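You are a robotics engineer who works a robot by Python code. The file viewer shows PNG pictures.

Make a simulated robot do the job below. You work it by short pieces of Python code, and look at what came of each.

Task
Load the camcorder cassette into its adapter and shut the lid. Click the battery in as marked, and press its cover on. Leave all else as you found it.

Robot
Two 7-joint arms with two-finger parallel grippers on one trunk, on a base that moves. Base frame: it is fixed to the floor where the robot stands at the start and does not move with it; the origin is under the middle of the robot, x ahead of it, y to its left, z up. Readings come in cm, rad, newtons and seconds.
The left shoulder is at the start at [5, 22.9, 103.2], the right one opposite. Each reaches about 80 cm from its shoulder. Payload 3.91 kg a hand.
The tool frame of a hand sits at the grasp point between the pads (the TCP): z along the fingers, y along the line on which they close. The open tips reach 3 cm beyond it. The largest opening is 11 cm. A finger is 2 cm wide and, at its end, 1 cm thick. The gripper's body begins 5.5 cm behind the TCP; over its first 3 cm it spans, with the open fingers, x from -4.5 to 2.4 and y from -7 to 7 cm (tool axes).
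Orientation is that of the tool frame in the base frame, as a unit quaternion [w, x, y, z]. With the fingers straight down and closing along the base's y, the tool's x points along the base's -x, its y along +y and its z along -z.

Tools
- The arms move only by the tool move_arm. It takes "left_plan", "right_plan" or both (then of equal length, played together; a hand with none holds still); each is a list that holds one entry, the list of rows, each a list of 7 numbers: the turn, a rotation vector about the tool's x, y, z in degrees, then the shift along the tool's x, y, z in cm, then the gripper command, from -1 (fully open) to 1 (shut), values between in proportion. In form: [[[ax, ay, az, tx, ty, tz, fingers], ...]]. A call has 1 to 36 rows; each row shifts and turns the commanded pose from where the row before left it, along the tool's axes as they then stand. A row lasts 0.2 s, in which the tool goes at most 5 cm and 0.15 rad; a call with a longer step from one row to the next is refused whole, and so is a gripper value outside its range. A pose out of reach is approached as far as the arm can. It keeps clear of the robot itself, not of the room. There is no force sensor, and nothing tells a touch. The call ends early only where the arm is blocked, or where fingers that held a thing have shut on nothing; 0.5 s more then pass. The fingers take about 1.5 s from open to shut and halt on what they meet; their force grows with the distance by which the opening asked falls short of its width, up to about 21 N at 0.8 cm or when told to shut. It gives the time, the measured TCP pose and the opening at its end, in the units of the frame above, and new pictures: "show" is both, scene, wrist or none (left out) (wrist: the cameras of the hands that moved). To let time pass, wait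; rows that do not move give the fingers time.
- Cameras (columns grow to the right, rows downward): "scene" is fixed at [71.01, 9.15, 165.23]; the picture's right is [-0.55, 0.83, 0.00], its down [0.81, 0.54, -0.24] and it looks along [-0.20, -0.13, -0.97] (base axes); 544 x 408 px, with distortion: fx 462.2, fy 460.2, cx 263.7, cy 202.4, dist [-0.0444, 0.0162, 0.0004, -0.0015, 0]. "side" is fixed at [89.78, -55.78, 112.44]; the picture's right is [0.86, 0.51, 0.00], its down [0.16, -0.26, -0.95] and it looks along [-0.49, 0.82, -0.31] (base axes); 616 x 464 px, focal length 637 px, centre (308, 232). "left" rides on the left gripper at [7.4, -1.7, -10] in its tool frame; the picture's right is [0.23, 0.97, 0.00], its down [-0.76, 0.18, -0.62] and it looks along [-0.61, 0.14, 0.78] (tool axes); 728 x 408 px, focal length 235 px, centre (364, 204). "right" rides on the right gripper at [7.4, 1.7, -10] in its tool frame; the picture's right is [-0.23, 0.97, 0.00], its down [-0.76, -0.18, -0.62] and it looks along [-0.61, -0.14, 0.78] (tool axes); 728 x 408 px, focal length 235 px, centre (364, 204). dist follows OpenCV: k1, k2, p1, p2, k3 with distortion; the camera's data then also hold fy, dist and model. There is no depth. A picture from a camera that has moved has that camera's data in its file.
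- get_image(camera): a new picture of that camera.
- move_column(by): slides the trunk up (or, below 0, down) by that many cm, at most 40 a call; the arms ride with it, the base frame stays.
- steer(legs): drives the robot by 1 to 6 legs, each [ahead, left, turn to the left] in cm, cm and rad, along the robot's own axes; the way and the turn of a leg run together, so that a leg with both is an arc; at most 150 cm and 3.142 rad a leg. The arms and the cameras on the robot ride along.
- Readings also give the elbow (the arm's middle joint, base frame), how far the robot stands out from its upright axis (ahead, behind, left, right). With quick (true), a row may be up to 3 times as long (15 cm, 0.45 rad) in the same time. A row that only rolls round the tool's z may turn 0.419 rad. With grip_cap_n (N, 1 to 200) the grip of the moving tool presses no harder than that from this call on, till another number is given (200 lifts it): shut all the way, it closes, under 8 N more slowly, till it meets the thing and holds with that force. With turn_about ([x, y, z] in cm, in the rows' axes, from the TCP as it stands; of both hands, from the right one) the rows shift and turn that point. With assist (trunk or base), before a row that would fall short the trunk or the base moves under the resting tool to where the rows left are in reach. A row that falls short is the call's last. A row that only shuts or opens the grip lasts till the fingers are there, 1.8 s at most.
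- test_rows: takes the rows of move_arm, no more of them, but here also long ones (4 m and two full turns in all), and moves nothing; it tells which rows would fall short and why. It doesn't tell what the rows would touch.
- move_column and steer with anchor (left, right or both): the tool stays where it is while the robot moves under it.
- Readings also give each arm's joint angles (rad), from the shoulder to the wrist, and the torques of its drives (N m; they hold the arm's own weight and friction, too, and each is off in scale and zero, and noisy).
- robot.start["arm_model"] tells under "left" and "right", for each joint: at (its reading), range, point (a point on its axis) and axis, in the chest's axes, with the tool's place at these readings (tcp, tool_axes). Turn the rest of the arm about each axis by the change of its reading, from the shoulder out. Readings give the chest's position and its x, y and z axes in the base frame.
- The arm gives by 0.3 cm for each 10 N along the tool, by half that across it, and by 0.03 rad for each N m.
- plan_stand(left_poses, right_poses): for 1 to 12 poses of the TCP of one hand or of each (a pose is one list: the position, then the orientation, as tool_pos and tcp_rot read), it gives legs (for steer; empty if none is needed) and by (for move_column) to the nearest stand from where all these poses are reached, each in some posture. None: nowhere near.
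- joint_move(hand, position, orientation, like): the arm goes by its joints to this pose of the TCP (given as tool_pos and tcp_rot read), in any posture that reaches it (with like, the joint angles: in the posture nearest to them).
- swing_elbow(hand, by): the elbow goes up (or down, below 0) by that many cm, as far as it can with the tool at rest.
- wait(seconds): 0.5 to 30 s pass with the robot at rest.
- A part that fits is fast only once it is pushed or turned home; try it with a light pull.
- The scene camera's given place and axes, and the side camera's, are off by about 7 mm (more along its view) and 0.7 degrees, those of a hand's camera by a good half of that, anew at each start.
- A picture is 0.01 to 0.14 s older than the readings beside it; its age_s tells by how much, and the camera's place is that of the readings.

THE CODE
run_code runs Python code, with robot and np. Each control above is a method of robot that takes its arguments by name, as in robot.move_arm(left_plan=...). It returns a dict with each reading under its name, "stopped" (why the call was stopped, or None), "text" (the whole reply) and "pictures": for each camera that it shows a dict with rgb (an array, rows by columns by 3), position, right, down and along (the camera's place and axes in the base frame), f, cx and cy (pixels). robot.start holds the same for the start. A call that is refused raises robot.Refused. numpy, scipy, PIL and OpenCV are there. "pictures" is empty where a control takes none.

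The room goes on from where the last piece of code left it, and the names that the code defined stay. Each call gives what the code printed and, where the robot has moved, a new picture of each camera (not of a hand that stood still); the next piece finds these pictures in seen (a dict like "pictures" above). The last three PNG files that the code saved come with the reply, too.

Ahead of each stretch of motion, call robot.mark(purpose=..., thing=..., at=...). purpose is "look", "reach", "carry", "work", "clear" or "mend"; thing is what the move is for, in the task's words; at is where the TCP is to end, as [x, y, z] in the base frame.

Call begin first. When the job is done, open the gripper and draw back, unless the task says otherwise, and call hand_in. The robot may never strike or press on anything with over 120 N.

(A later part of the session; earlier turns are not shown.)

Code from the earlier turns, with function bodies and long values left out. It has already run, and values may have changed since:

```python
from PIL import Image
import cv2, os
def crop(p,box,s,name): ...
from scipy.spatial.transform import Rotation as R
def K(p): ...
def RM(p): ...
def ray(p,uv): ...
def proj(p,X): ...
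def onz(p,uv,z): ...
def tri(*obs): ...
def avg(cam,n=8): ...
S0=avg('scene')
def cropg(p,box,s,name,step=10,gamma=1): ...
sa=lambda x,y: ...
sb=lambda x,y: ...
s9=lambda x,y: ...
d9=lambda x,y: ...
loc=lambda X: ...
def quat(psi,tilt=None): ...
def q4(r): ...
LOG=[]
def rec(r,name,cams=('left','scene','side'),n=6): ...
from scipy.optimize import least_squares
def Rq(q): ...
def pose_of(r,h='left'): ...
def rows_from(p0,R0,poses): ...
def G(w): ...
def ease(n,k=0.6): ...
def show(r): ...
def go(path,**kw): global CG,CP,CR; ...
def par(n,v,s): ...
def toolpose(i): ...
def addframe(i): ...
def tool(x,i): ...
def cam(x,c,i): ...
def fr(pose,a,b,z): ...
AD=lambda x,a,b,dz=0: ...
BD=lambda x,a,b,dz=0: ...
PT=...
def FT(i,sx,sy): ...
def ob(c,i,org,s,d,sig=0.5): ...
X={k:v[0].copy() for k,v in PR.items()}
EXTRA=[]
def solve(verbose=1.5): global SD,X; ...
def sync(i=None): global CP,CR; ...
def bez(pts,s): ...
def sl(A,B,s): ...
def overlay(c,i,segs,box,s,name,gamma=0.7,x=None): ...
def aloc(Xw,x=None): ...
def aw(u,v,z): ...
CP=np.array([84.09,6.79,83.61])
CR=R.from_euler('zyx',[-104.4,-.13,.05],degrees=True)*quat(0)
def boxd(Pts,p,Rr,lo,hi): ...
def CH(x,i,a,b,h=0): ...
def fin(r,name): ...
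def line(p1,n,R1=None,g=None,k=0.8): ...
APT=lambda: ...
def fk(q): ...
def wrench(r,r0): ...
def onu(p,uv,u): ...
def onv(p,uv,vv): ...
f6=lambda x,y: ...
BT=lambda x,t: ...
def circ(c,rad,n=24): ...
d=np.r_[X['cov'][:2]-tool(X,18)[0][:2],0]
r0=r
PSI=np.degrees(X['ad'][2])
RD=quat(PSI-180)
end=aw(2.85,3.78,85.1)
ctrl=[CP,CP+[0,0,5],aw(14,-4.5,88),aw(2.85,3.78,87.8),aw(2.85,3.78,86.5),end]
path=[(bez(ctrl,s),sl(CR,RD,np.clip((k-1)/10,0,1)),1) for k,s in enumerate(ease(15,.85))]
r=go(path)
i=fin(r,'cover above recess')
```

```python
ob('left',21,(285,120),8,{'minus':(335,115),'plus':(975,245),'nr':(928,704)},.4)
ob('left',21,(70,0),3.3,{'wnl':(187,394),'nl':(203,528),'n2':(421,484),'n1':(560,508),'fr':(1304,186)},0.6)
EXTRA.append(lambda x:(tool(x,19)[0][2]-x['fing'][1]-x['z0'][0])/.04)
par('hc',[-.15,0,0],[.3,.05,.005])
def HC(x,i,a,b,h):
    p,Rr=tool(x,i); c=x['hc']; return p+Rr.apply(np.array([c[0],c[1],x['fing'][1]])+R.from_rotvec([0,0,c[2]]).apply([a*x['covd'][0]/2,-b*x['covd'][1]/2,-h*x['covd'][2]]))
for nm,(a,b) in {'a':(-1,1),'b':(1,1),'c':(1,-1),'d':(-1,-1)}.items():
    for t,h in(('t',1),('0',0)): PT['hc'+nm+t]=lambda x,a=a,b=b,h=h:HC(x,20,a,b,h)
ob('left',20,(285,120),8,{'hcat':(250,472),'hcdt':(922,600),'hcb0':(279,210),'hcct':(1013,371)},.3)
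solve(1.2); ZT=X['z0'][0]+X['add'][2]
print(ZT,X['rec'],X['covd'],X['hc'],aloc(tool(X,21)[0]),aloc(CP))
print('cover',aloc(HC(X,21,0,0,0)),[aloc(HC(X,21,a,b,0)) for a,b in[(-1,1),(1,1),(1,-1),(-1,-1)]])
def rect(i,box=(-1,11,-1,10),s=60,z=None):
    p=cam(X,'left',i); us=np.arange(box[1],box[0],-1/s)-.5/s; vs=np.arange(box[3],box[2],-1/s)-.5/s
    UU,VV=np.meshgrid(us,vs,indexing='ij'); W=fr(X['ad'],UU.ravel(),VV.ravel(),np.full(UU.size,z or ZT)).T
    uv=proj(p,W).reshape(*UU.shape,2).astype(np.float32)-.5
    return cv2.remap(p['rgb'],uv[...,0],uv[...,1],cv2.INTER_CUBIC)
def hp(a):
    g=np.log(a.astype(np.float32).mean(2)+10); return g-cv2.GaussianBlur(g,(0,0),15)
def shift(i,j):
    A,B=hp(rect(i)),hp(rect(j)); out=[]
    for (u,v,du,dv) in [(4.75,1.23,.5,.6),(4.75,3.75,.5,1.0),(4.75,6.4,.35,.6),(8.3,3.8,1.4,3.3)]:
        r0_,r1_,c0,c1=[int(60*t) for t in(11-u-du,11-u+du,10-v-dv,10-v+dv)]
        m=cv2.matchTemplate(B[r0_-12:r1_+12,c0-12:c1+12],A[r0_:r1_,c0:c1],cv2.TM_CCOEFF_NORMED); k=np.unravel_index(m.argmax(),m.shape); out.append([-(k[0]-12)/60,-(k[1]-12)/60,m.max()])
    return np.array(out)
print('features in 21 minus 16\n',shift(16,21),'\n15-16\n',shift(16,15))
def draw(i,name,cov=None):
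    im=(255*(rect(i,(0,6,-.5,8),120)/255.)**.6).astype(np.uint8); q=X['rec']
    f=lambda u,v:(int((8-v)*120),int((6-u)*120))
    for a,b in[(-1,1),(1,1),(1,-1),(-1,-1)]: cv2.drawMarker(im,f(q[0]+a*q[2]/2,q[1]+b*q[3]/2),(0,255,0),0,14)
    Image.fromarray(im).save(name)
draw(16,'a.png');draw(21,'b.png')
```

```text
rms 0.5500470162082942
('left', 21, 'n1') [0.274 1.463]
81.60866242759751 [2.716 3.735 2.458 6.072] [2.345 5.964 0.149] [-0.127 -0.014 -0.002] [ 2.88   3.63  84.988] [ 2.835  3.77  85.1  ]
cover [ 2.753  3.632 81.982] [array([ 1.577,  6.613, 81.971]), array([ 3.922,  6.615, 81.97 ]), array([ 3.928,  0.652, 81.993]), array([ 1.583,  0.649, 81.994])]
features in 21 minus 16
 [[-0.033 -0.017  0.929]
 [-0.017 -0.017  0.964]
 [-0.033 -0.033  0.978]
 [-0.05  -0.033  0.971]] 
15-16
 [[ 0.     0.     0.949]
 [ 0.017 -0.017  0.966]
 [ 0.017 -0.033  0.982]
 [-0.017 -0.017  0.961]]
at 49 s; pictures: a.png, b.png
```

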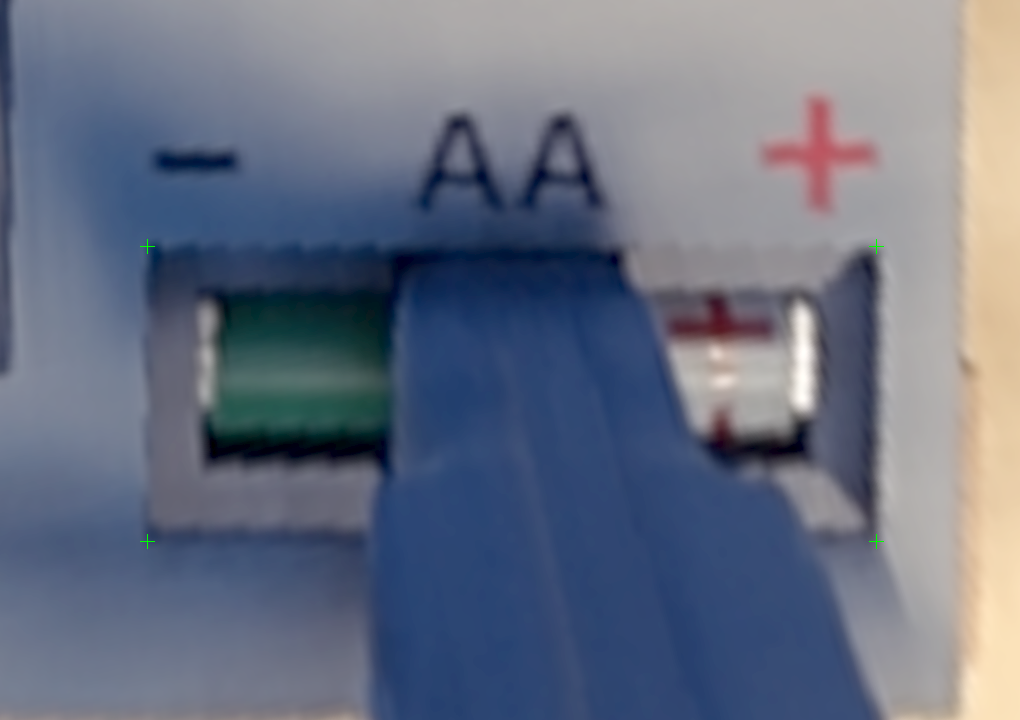

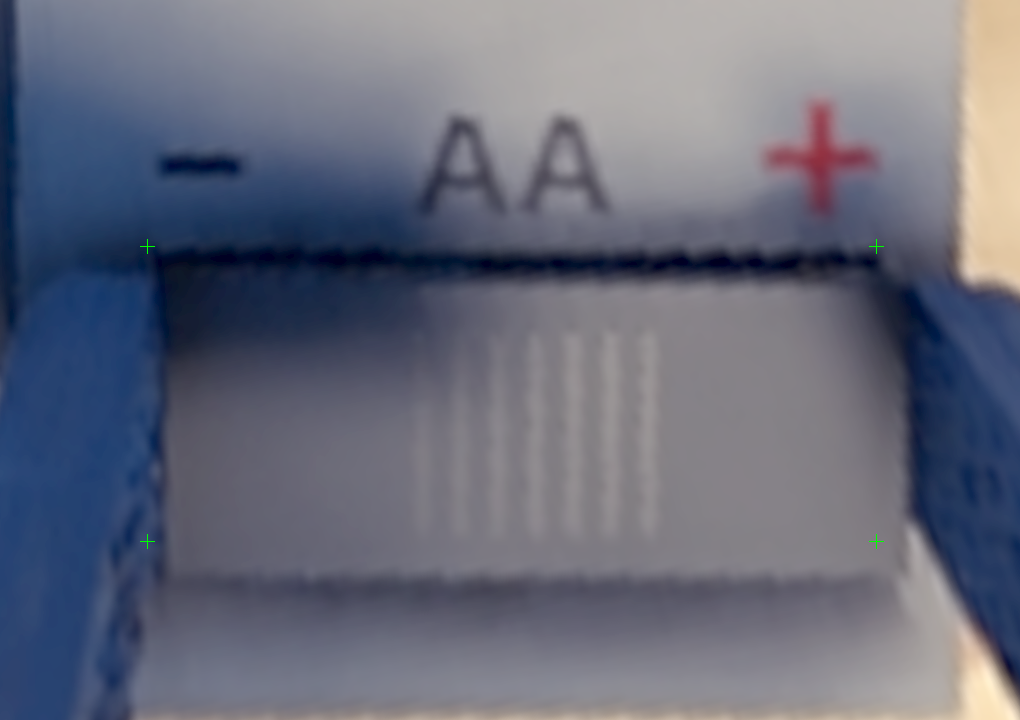

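```python
c=aloc(CP); d=np.array([-.06,.06,-.34]); end=aw(*(c+d)); r0=LOG[21]['r']
robot.mark(purpose='carry',thing='battery cover',at=list(end))
r=go([(aw(*(c+d*[1,1,.45])),CR,1),(end,CR,1)]); i=fin(r,'cover at rim'); wrench(r,r0)
def track(i,j):
    # corners on the adapter's top, followed from picture i into picture j
    pi,pj=cam(X,'left',i),cam(X,'left',j); A=cv2.cvtColor(pi['rgb'],cv2.COLOR_RGB2GRAY);B=cv2.cvtColor(pj['rgb'],cv2.COLOR_RGB2GRAY)
    box=(-1,11,-1,19.5); s=50; RA,RB_=hp(rect(i,box,s)),hp(rect(j,box,s)); W=[];UV=[]
    for (u,v,du,dv) in [(4.75,1.23,.45,.55),(4.75,3.75,.45,1.0),(4.75,6.4,.3,.55),(8.7,1.6,.7,.8),(8.7,3.7,.7,.8),(8.7,5.8,.7,.8),(7.3,1.8,.4,1),(7.3,5.6,.4,1),(9.7,7.95,.35,.4),(2.9,17.9,.4,.4),(2,14.2,.35,.4),(2,11.7,.35,.4),(3.7,8.7,.3,.3)]:
        a0,a1,c0,c1=[int(s*t) for t in(11-u-du,11-u+du,19.5-v-dv,19.5-v+dv)]; n=14
        m=cv2.matchTemplate(RB_[a0-n:a1+n,c0-n:c1+n],RA[a0:a1,c0:c1],cv2.TM_CCOEFF_NORMED); k=np.unravel_index(m.argmax(),m.shape)
        if m.max()>.8: W.append(aw(u,v,ZT)); UV.append(proj(pj,aw(u-(k[0]-n)/s,v-(k[1]-n)/s,ZT))[0])
    sg=np.array([.1,.1,.1,.002,.002,.002])
    def res(w):
        x=dict(X); x['T%d'%j]=w*sg; return np.r_[((proj(cam(x,'left',j),W)-UV)/.25).ravel(),w]
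    q=least_squares(res,np.zeros(6),loss='soft_l1'); X['T%d'%j]=q.x*sg; print('tracked',len(W),q.fun.std().round(2),'tool',aloc(tool(X,j)[0]),(tool(X,j)[1]*quat(PSI-180).inv()).as_rotvec(degrees=True))
track(16,21); print('21 cover',aloc(HC(X,21,0,0,0)))
track(16,i); print('cover',aloc(HC(X,i,0,0,0)),[aloc(HC(X,i,a,b,0)) for a,b in[(-1,1),(1,1),(1,-1),(-1,-1)]])
draw(i,'b.png'); cropg(LOG[i]['side'],(430,245,490,290),18,'c.png',gamma=.7)
```

```text
stopped None t 49.3 pos [65.33 23.61 84.77] rot [-165.053   -0.143   -0.212] w 5.94 
 q [1.518, 1.058, -1.494, 2.108, 1.566, -1.607, -1.826] 
 tau [9.59, 1.58, 7.61, -1.62, -0.2, -0.3, -0.19] elbow [48.77, 48.63, 102.68] chest [26.55, -0.07, 103.29]
 cmd [65.292 23.655 84.76 ] [-164.925    0.      -0.   ]
frame 22 est [65.338 23.58  84.757] local [ 2.799  3.745 84.757] cmd local [ 2.775  3.83  84.76 ]
F(u,v,z) [ 0.198 -0.671  0.074] M [-0.002 -0.029  0.06 ]
tracked 12 0.54 tool [ 2.946  3.664 85.081] [-0.19  -0.038 -0.006]
21 cover [ 2.818  3.668 82.074]
tracked 12 0.7 tool [ 2.85   3.811 84.814] [-0.194 -0.111 -0.049]
cover [ 2.727  3.814 81.807] [array([ 1.551,  6.795, 81.795]), array([ 3.896,  6.797, 81.797]), array([ 3.902,  0.833, 81.82 ]), array([ 1.557,  0.831, 81.817])]
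at 49 s; pictures: scene, side, b.png, c.png
```

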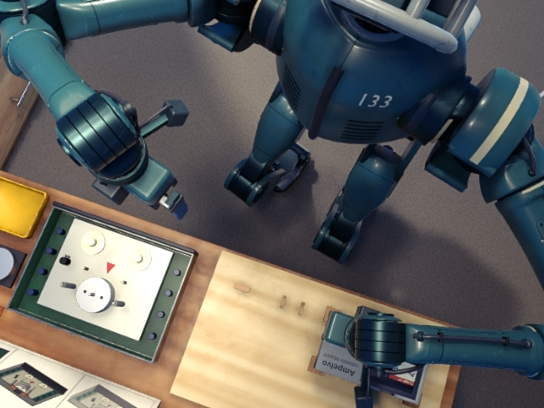

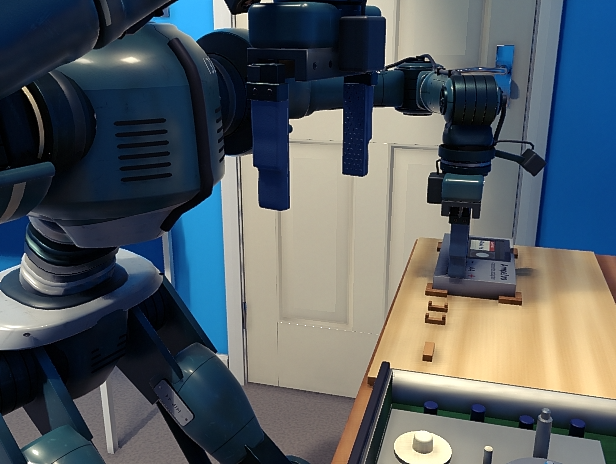

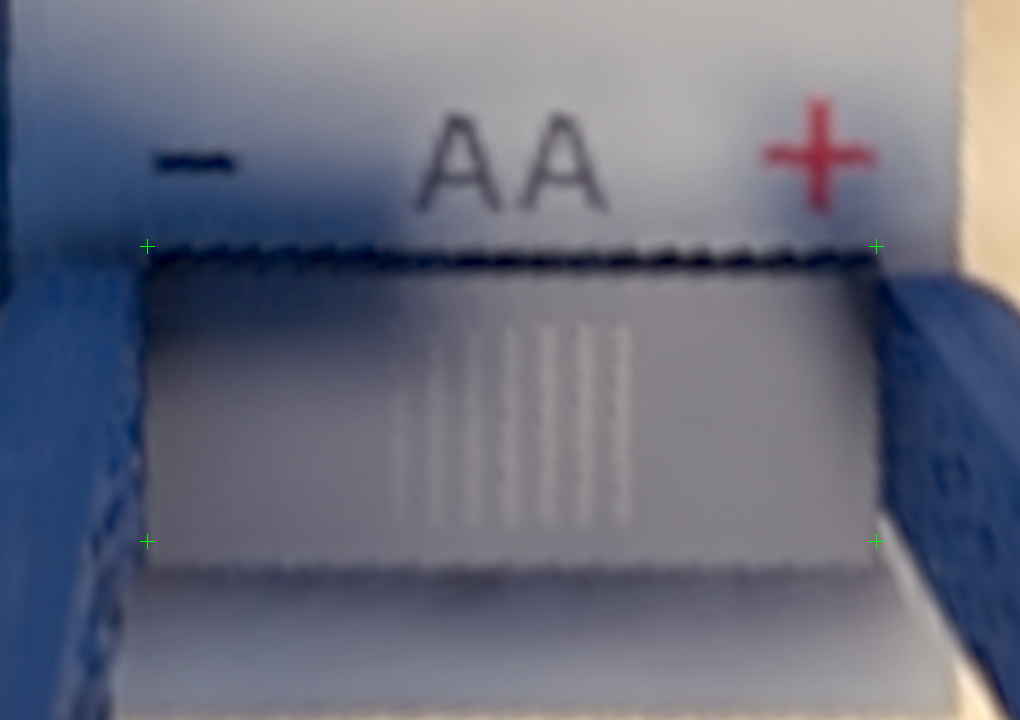

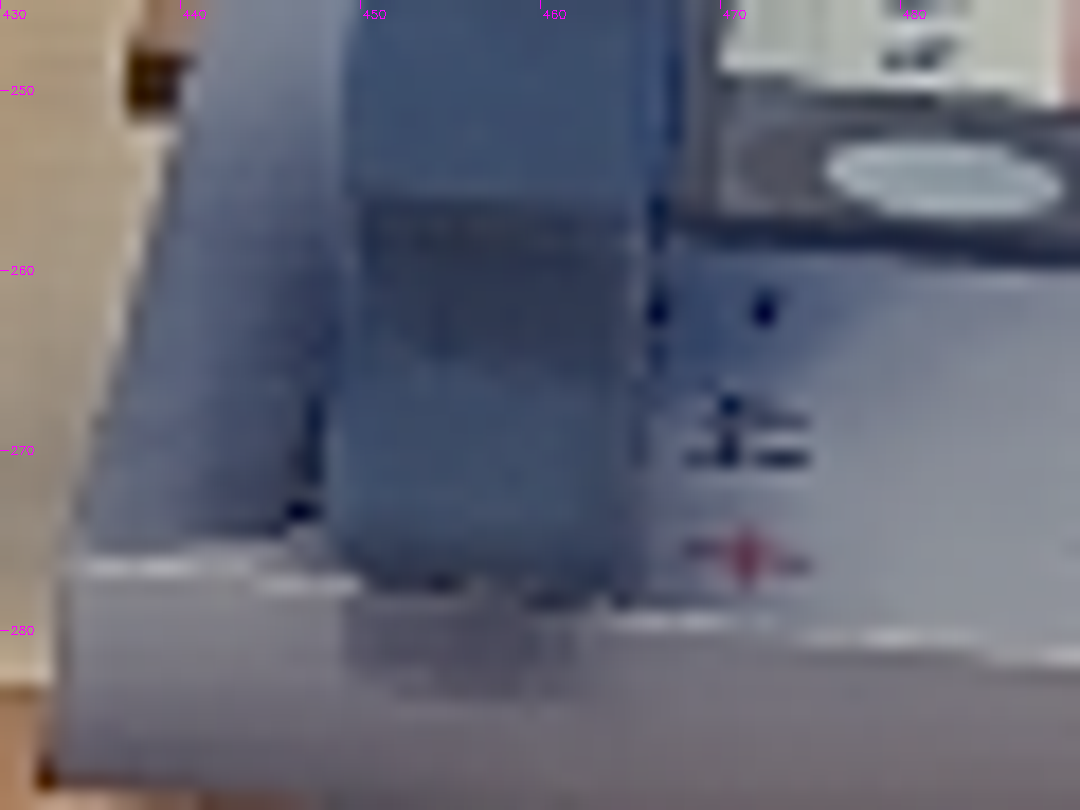

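```python
c=aloc(CP); d=np.array([0.01,-.055,-.24]); end=aw(*(c+d))
robot.mark(purpose='carry',thing='battery cover',at=list(end))
r=go([(aw(*(c+d*[1,1,.4])),CR,1),(end,CR,1)]); i=fin(r,'cover at rim 2'); wrench(r,r0)
track(16,i); print('cover',aloc(HC(X,i,0,0,0)),[aloc(HC(X,i,a,b,0)) for a,b in[(-1,1),(1,1),(1,-1),(-1,-1)]])
draw(i,'b.png'); cropg(LOG[i]['side'],(430,245,490,290),18,'c.png',gamma=.7)
```

```text
stopped None t 49.9 pos [65.41 23.58 84.69] rot [-164.939   -0.099    0.129] w 5.94 
 q [1.517, 1.052, -1.496, 2.105, 1.562, -1.609, -1.824] 
 tau [8.18, -0.08, 6.41, -1.97, -0.21, 0.44, -0.18] elbow [48.88, 48.78, 102.53] chest [26.51, -0.07, 103.3]
 cmd [65.316 23.605 84.52 ] [-164.925    0.      -0.   ]
frame 23 est [65.384 23.652 84.633] local [ 2.863  3.804 84.633] cmd local [ 2.785  3.775 84.52 ]
F(u,v,z) [-2.872  5.087  5.891] M [-0.387 -0.415  0.05 ]
tracked 12 0.48 tool [ 2.853  3.8   84.742] [ 0.042 -0.101  0.03 ]
cover [ 2.732  3.814 81.736] [array([ 1.552,  6.793, 81.735]), array([ 3.898,  6.799, 81.739]), array([ 3.912,  0.835, 81.738]), array([ 1.567,  0.83 , 81.733])]
at 50 s; pictures: scene, side, b.png, c.png
```

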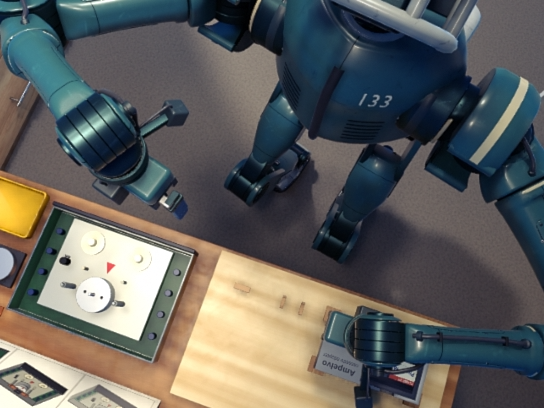

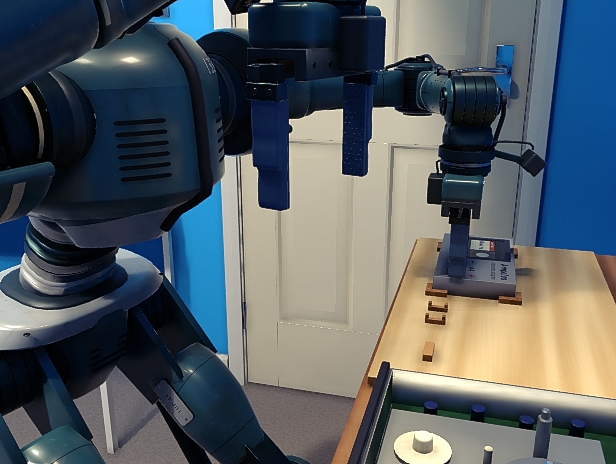

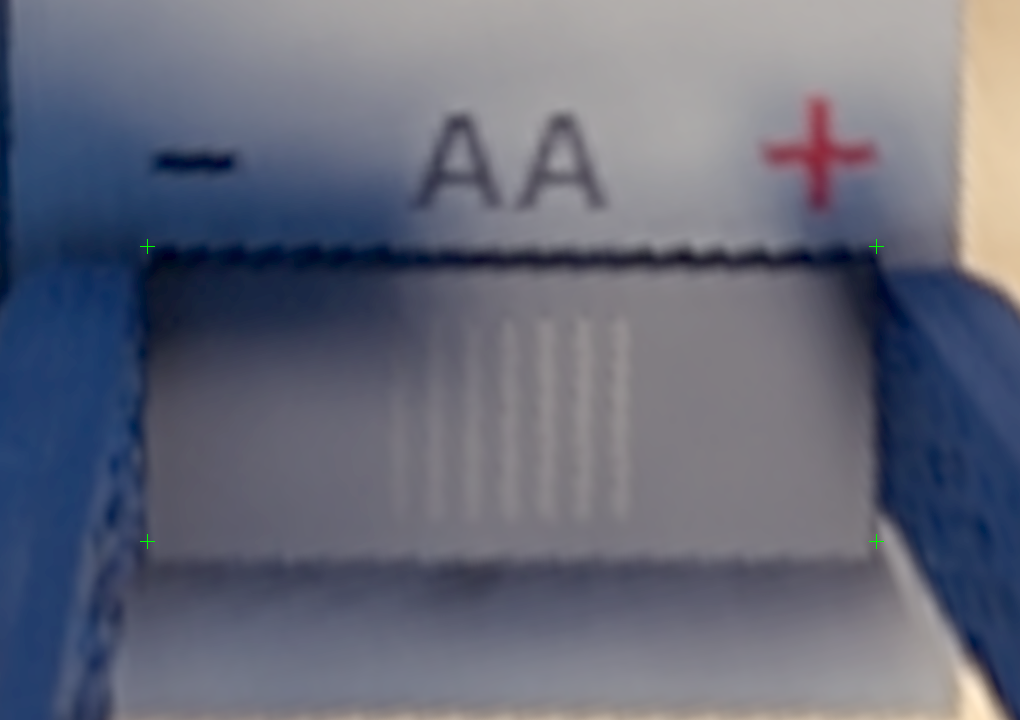

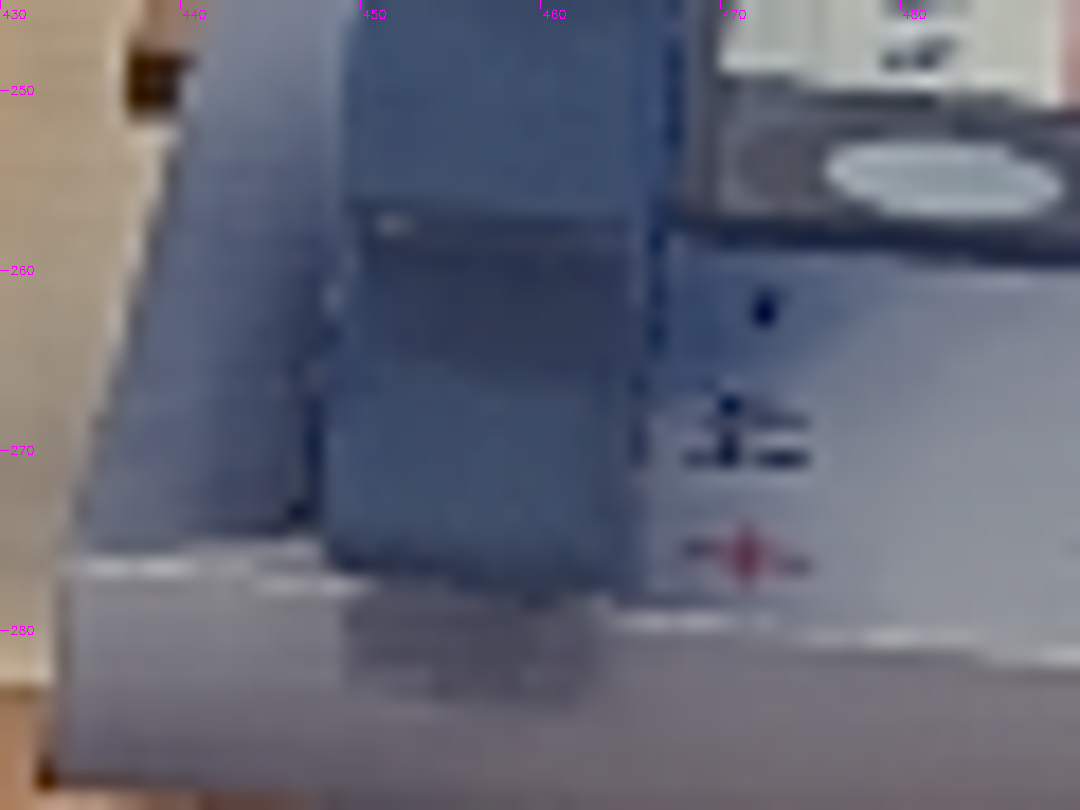

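```python
c=aloc(CP); d=np.array([0.05,-.035,.14]); end=aw(*(c+d))
robot.mark(purpose='carry',thing='battery cover',at=list(end))
r=go([(end,CR,1)]); i=fin(r,'cover at rim 3'); wrench(r,r0)
track(16,i); print('cover',aloc(HC(X,i,0,0,0)))
draw(i,'b.png')
```

```text
stopped None t 50.5 pos [65.46 23.51 84.69] rot [-164.939    0.      -0.   ] w 5.94 
 q [1.518, 1.049, -1.494, 2.103, 1.564, -1.611, -1.822] 
 tau [10.02, 0.56, 7.55, -1.96, -0.26, -0.13, -0.15] elbow [48.93, 48.62, 102.29] chest [26.54, -0.07, 103.29]
 cmd [65.373 23.584 84.66 ] [-164.925    0.      -0.   ]
frame 24 est [65.412 23.562 84.68 ] local [ 2.867  3.709 84.68 ] cmd local [ 2.835  3.74  84.66 ]
F(u,v,z) [-2.141  3.156  0.133] M [-0.585 -0.373  0.02 ]
tracked 12 0.4 tool [ 2.879  3.703 84.748] [ 0.016  0.005 -0.004]
cover [ 2.752  3.718 81.742]
at 51 s; pictures: scene, side, b.png
```

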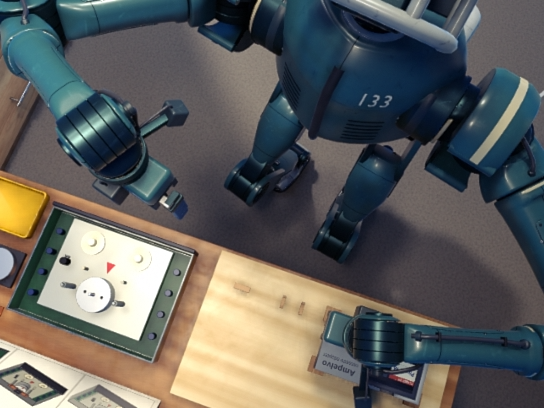

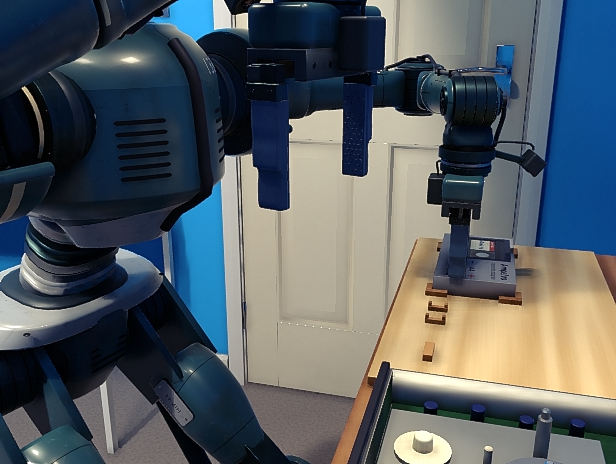

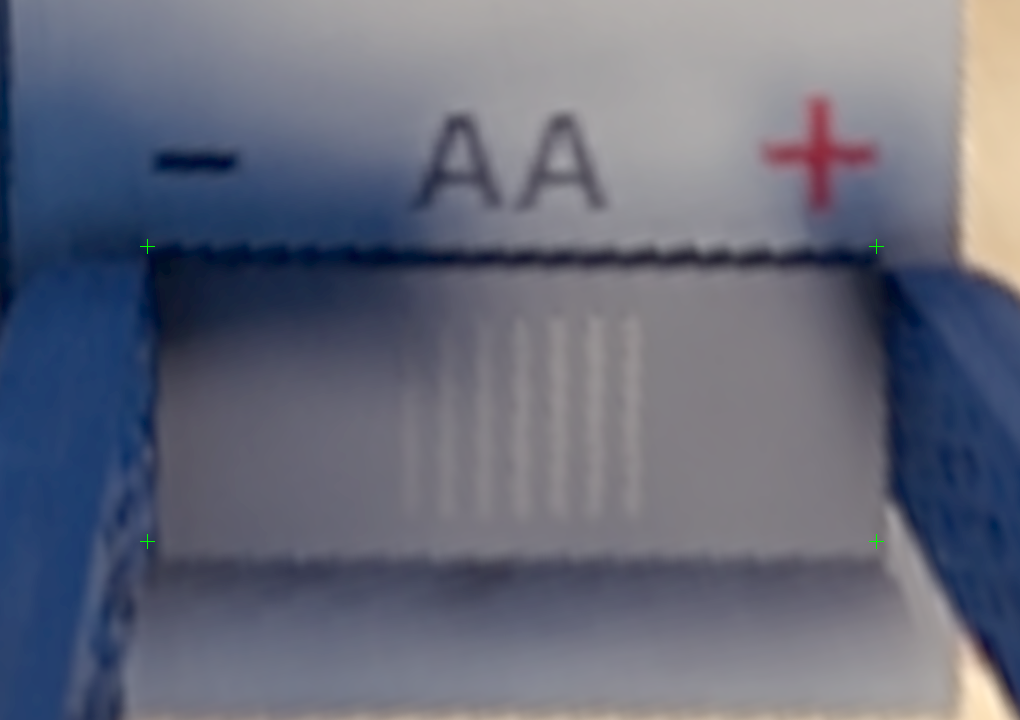

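```python
robot.mark(purpose='clear',thing='battery cover',at=list(CP))
r=go([(CP,CR,G(6.6))]); i=fin(r,'cover released'); track(16,i)
draw(i,'b.png'); cropg(LOG[i]['side'],(430,245,490,290),18,'c.png',gamma=.7)
```

```text
stopped None t 51.1 pos [65.47 23.51 84.69] rot [-164.939    0.      -0.   ] w 6.64 
 q [1.517, 1.049, -1.494, 2.103, 1.564, -1.611, -1.822] 
 tau [10.21, 0.81, 7.54, -1.79, -0.14, -0.21, -0.16] elbow [48.93, 48.62, 102.29] chest [26.54, -0.07, 103.29]
 cmd [65.373 23.584 84.66 ] [-164.925    0.      -0.   ]
frame 25 est [65.425 23.56  84.679] local [ 2.879  3.703 84.679] cmd local [ 2.835  3.74  84.66 ]
tracked 12 0.5 tool [ 2.891  3.7   84.746] [ 0.001 -0.017 -0.015]
at 51 s; pictures: scene, left, side, b.png, c.png
```

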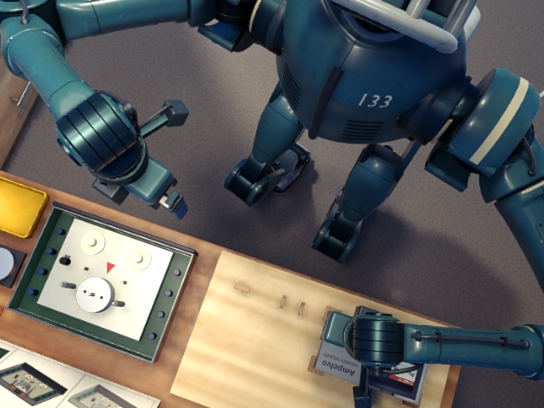

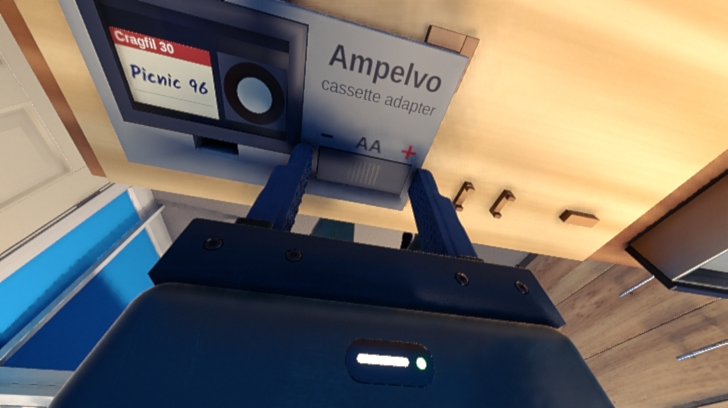

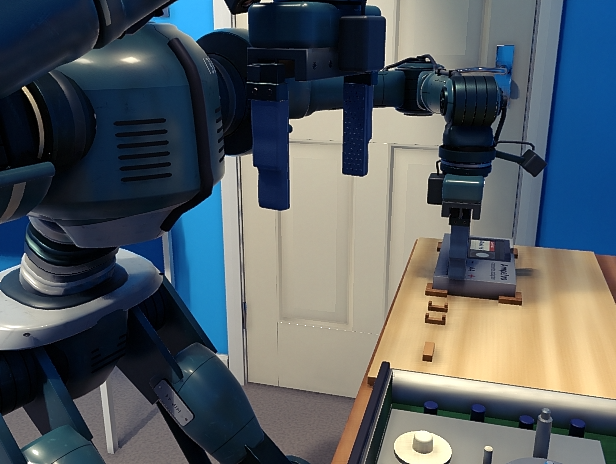

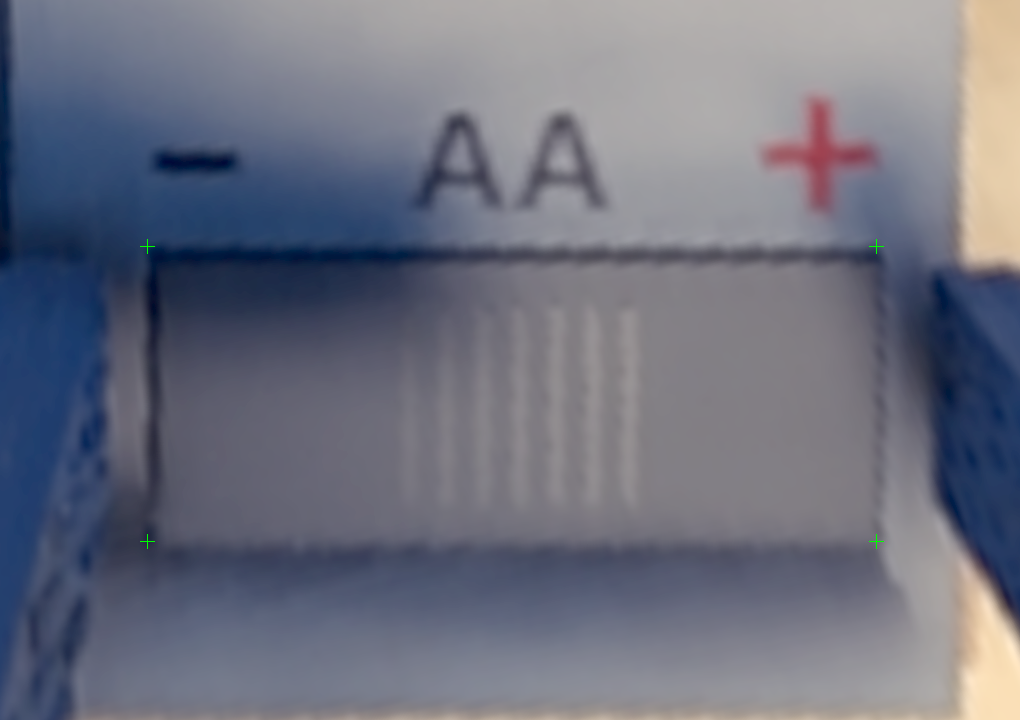

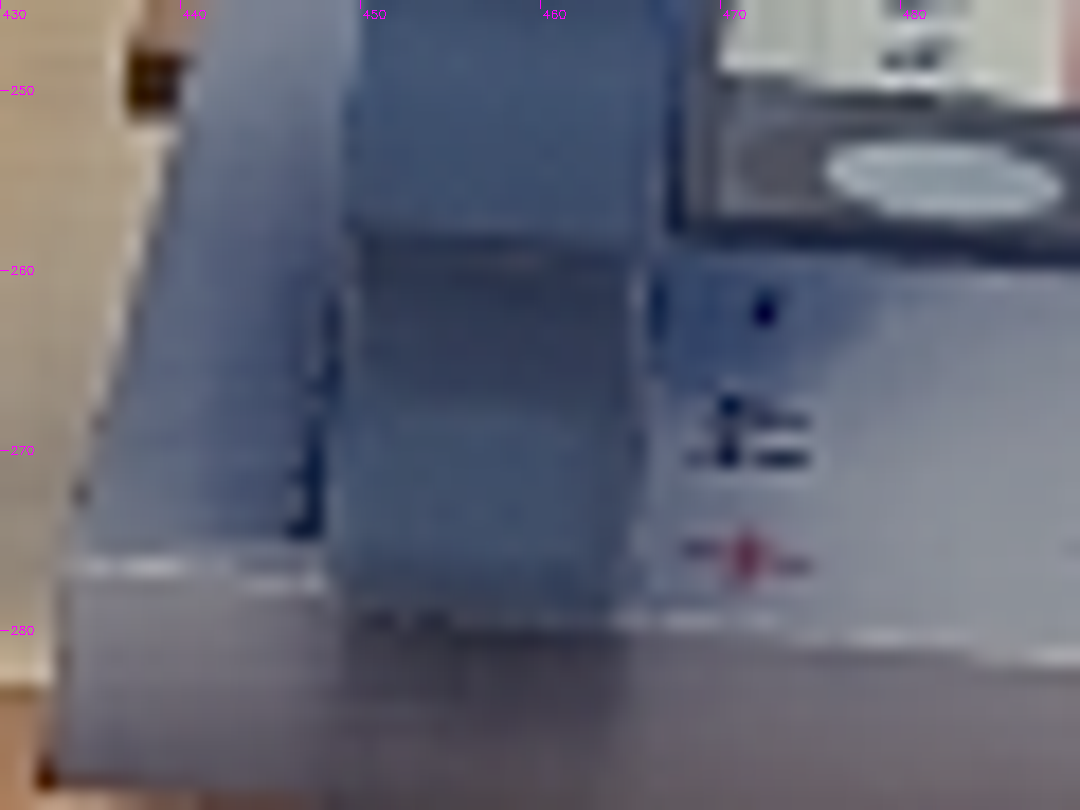

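```python
u0,v0=2.70,3.74
robot.mark(purpose='reach',thing='battery cover',at=list(aw(u0,v0,85.0)))
r=go([(aw(u,v0,z),CR,G(w)) for u,z,w in [(2.82,85.1,6.6),(2.78,85.4,5.8),(2.72,85.5,4.4),(u0,85.45,3.0),(u0,85.3,1.6),(u0,85.05,1.6)]],grip_cap_n=200); r0=r
robot.mark(purpose='work',thing='battery cover',at=list(aw(u0,v0,84.6)))
r=go([(aw(u0,v0,z),CR,CG) for z in (84.85,84.6,84.35,84.1,83.9,83.85)]); i=fin(r,'cover pressed'); wrench(r,r0); track(16,i)
draw(i,'b.png'); cropg(LOG[i]['side'],(430,245,490,290),18,'c.png',gamma=.7)
```

```text
stopped None t 53.1 pos [65.37 23.4  84.93] rot [-164.939   -0.099    0.129] w 1.63 
 q [1.52, 1.049, -1.487, 2.107, 1.569, -1.618, -1.817] 
 tau [9.89, 0.83, 7.48, -1.91, -0.24, -0.12, -0.15] elbow [48.99, 48.54, 102.87] chest [26.54, -0.07, 103.29]
 cmd [65.243 23.549 85.05 ] [-164.925    0.      -0.   ]
stopped None t 54.3 pos [65.3  23.56 84.64] rot [-164.94    -0.242   -0.084] w 1.63 
 q [1.51, 1.052, -1.489, 2.107, 1.557, -1.609, -1.822] 
 tau [4.62, -0.17, 3.16, -2.14, -0.5, 0.32, -0.15] elbow [48.96, 48.72, 102.39] chest [26.44, -0.09, 103.35]
 cmd [65.243 23.549 83.85 ] [-164.925    0.      -0.   ]
frame 26 est [65.36  23.638 84.59 ] local [ 2.836  3.796 84.59 ] cmd local [ 2.7   3.74 83.85]
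F(u,v,z) [-1.749  3.402 16.764] M [-0.281  0.041 -0.001]
tracked 13 0.41 tool [ 2.833  3.753 84.722] [-0.023 -0.245  0.028]
at 54 s; pictures: scene, left, side, b.png, c.png
```

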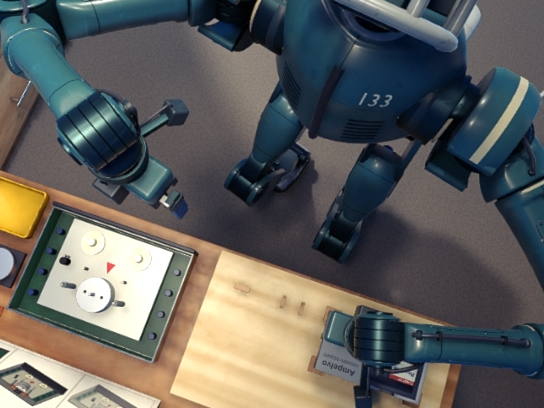

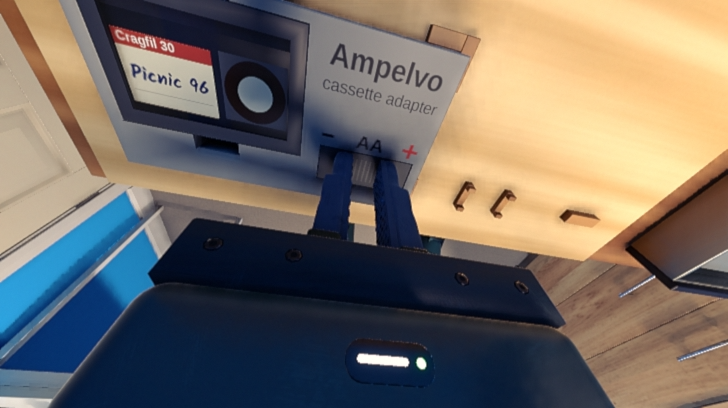

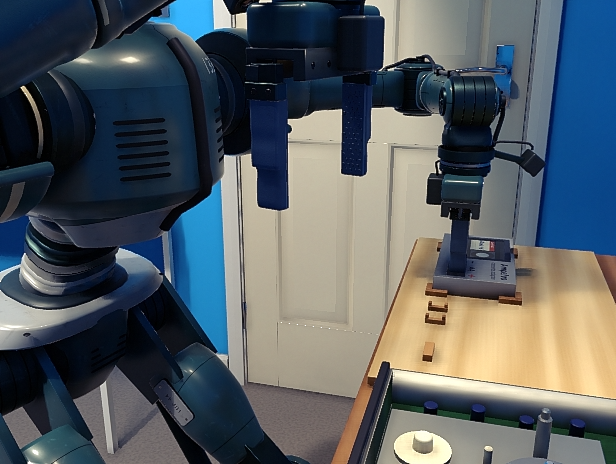

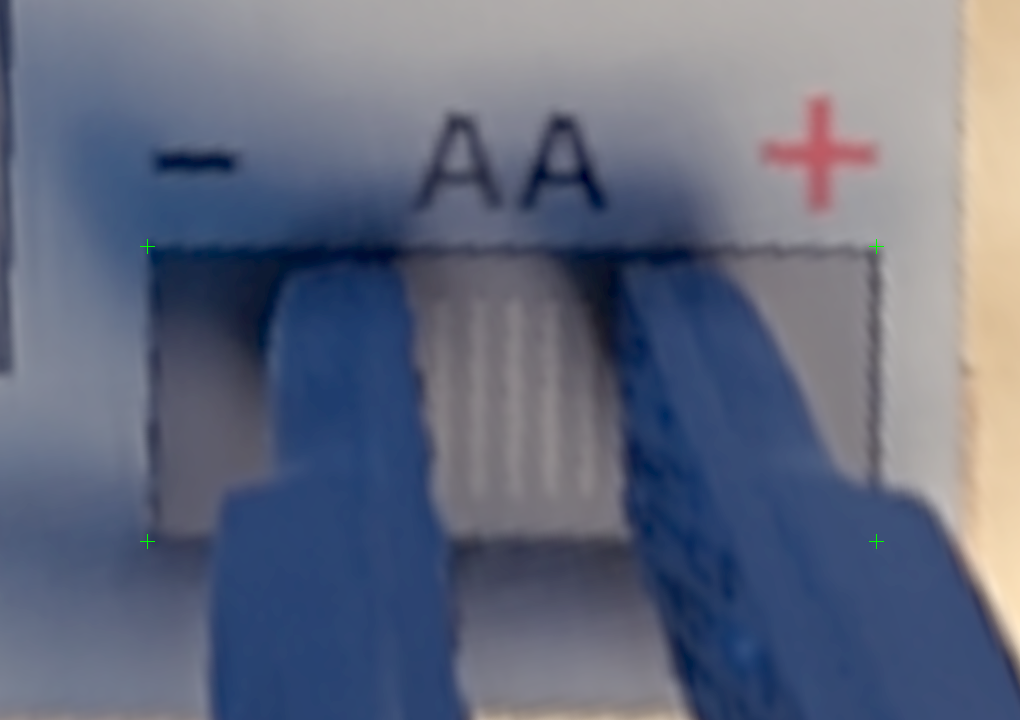

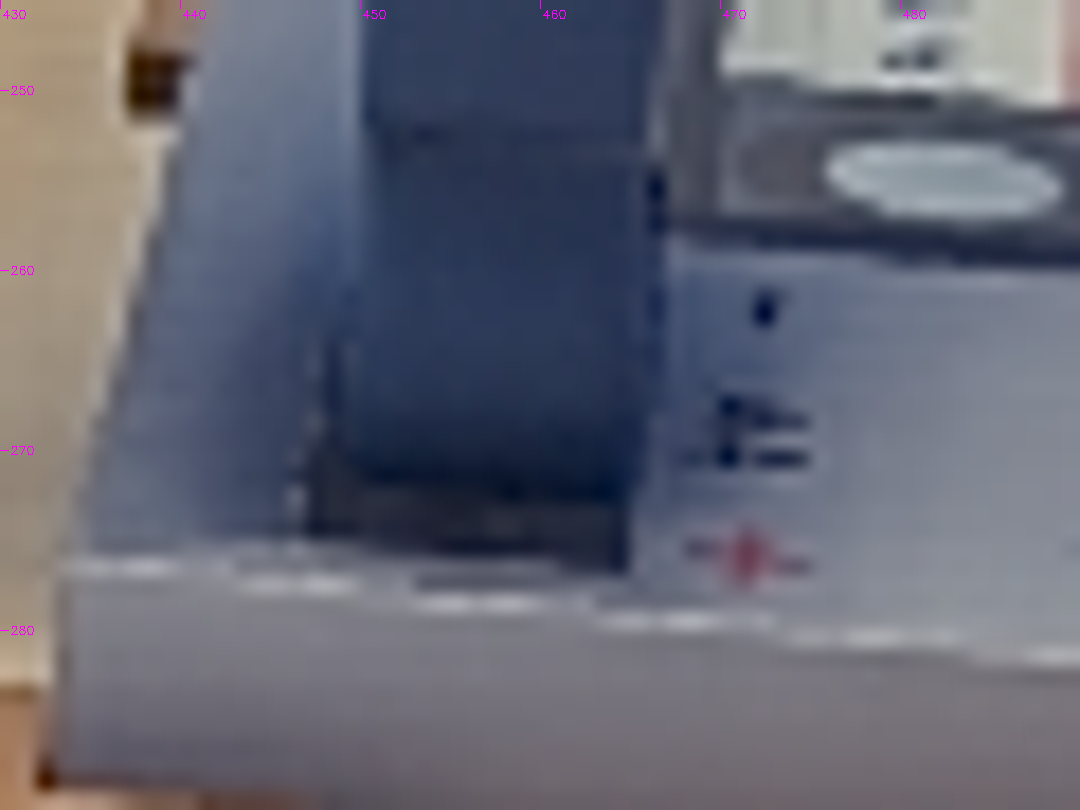

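```python
robot.mark(purpose='clear',thing='battery cover',at=list(aw(-1,3,97)))
r=go([(aw(u0,v0,z),CR,G(w)) for z,w in [(84.6,1.6),(85.3,1.6),(86.1,3.0),(86.8,4.5),(87.3,6.0),(87.6,7.5)]]); i=fin(r,'lifted'); track(16,i)
draw(i,'b.png'); cropg(LOG[i]['side'],(425,225,525,300),12,'c.png',gamma=.8)
Image.fromarray((255*(rect(i,(-1,11,-1,19.5),60)/255.)**.7).astype(np.uint8)).save('a.png')
```

```text
stopped None t 55.9 pos [65.27 23.49 87.52] rot [-164.939   -0.114    0.015] w 7.49 
 q [1.56, 1.045, -1.443, 2.103, 1.623, -1.676, -1.813] 
 tau [10.66, 0.01, 7.77, -2.27, -0.13, -0.23, -0.21] elbow [49.0, 48.43, 103.24] chest [26.5, -0.18, 103.37]
 cmd [65.243 23.549 87.6  ] [-164.925    0.      -0.   ]
frame 27 est [65.251 23.562 87.49 ] local [ 2.711  3.751 87.49 ] cmd local [ 2.7   3.74 87.6 ]
tracked 13 0.48 tool [ 2.77   3.697 87.678] [-0.031 -0.111  0.081]
at 56 s; pictures: scene, left, side, b.png, c.png, a.png
```

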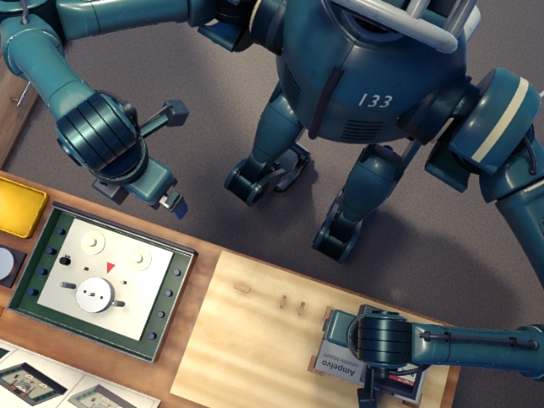

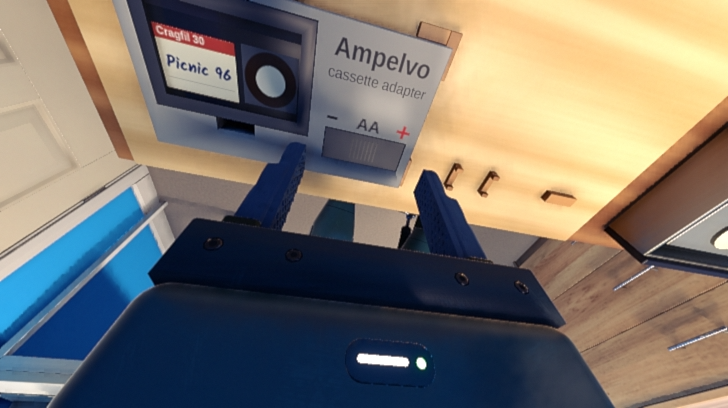

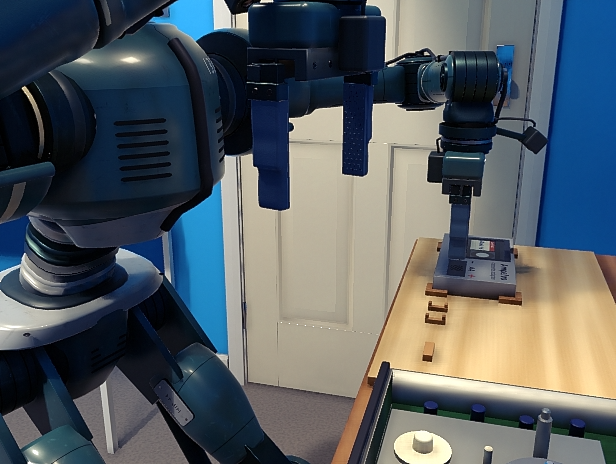

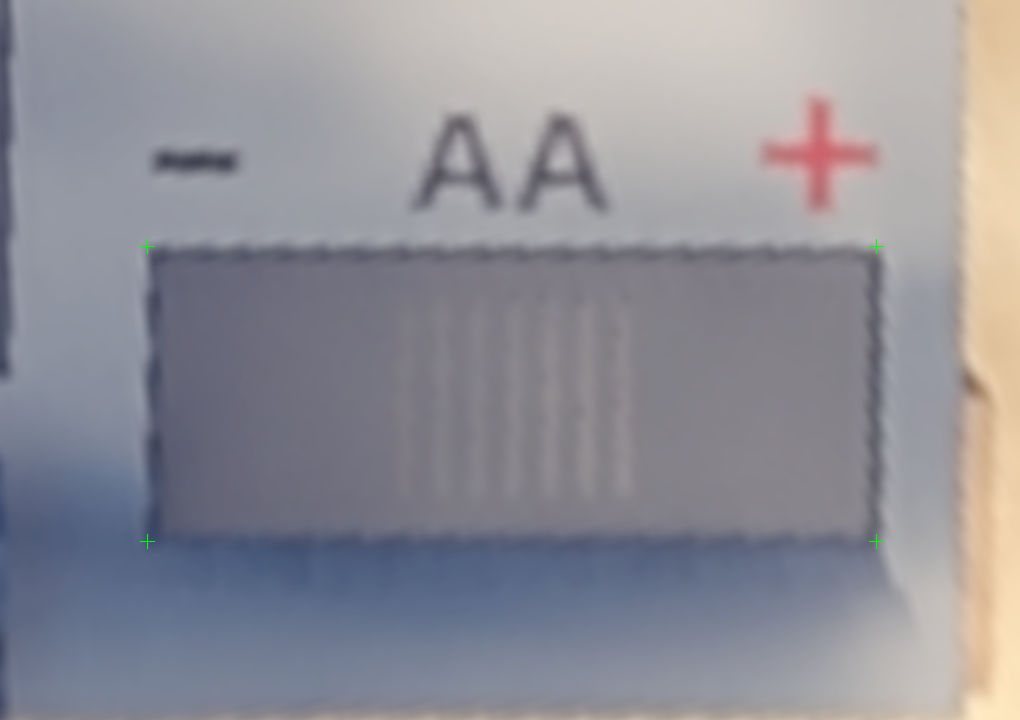

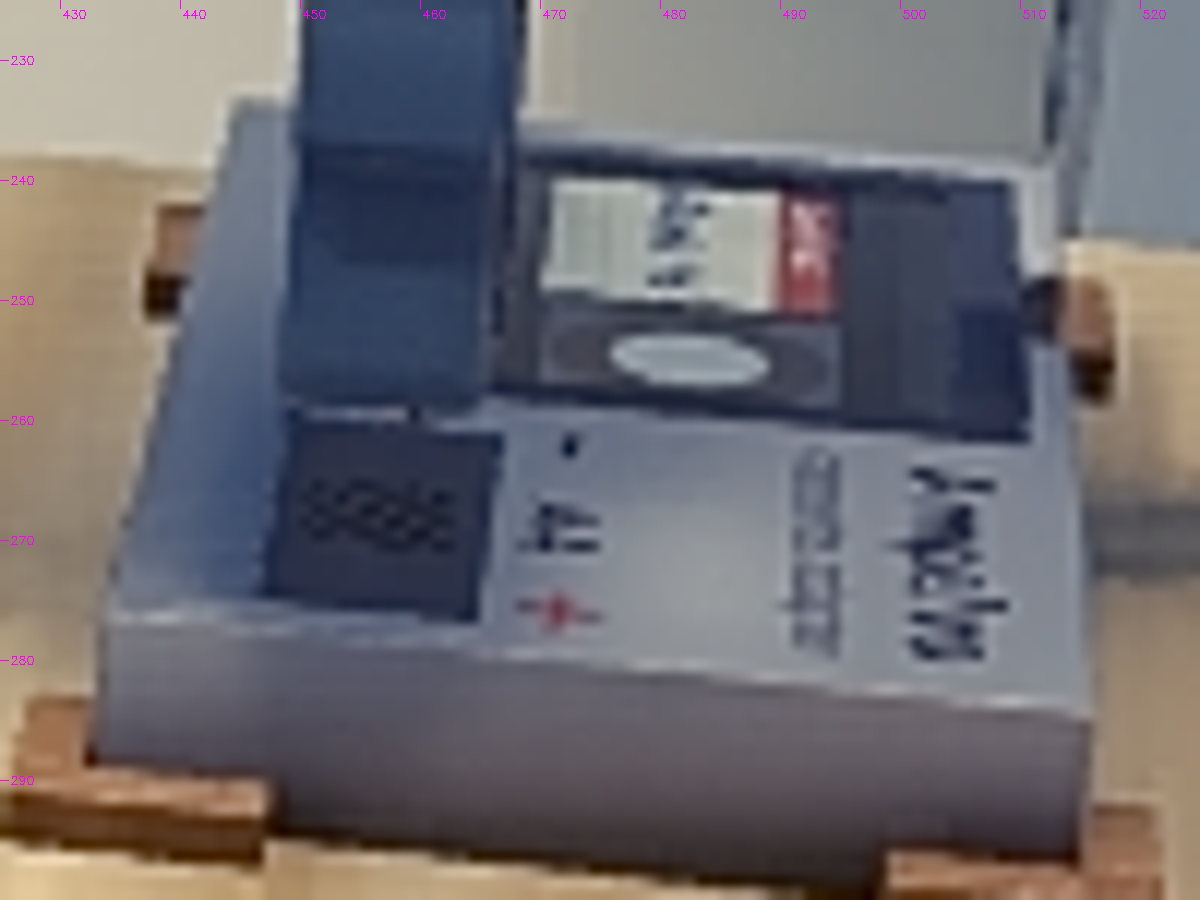

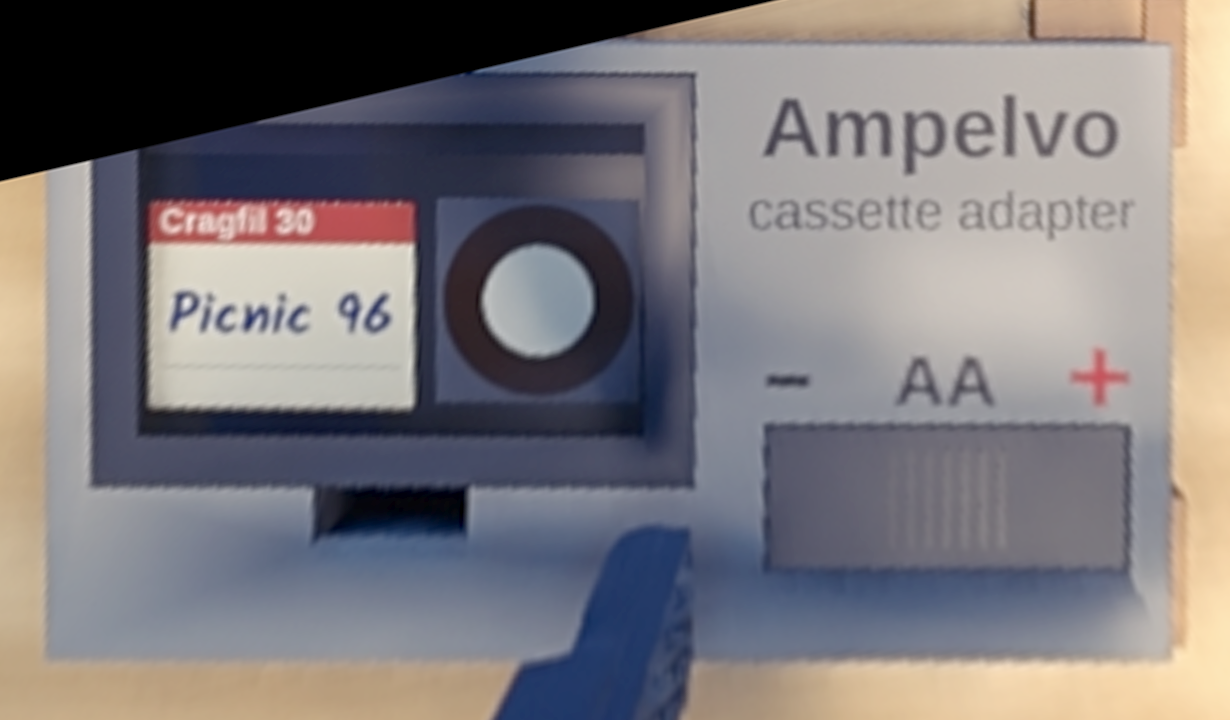

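```python
end=aw(-1,3,96)
robot.mark(purpose='clear',thing='adapter',at=list(end))
r=go([(bez([CP,CP+[0,0,4],end],s),CR,G(min(11,9+1.5*k))) for k,s in enumerate(ease(6))]); i=fin(r,'clear')
cropg(LOG[i]['side'],(400,190,616,400),5,'b.png')
Image.fromarray(np.vstack([S0['rgb'][160:],LOG[i]['scene']['rgb'][160:]])).resize((1088,992),Image.BICUBIC).save('a.png')
```

```text
stopped None t 57.5 pos [61.95 21.83 95.94] rot [-164.826   -0.341    0.045] w 11.0 
 q [1.745, 1.012, -1.346, 2.157, 1.857, -1.826, -1.682] 
 tau [9.58, -1.02, 6.99, -3.72, -0.11, -0.21, -0.18] elbow [49.79, 48.25, 107.25] chest [26.5, -0.18, 103.41]
 cmd [61.863 21.872 96.   ] [-164.925    0.      -0.   ]
frame 28 est [61.961 21.906 95.895] local [-0.897  3.007 95.895] cmd local [-1.  3. 96.]
at 58 s; pictures: scene, left, side, b.png, a.png
```

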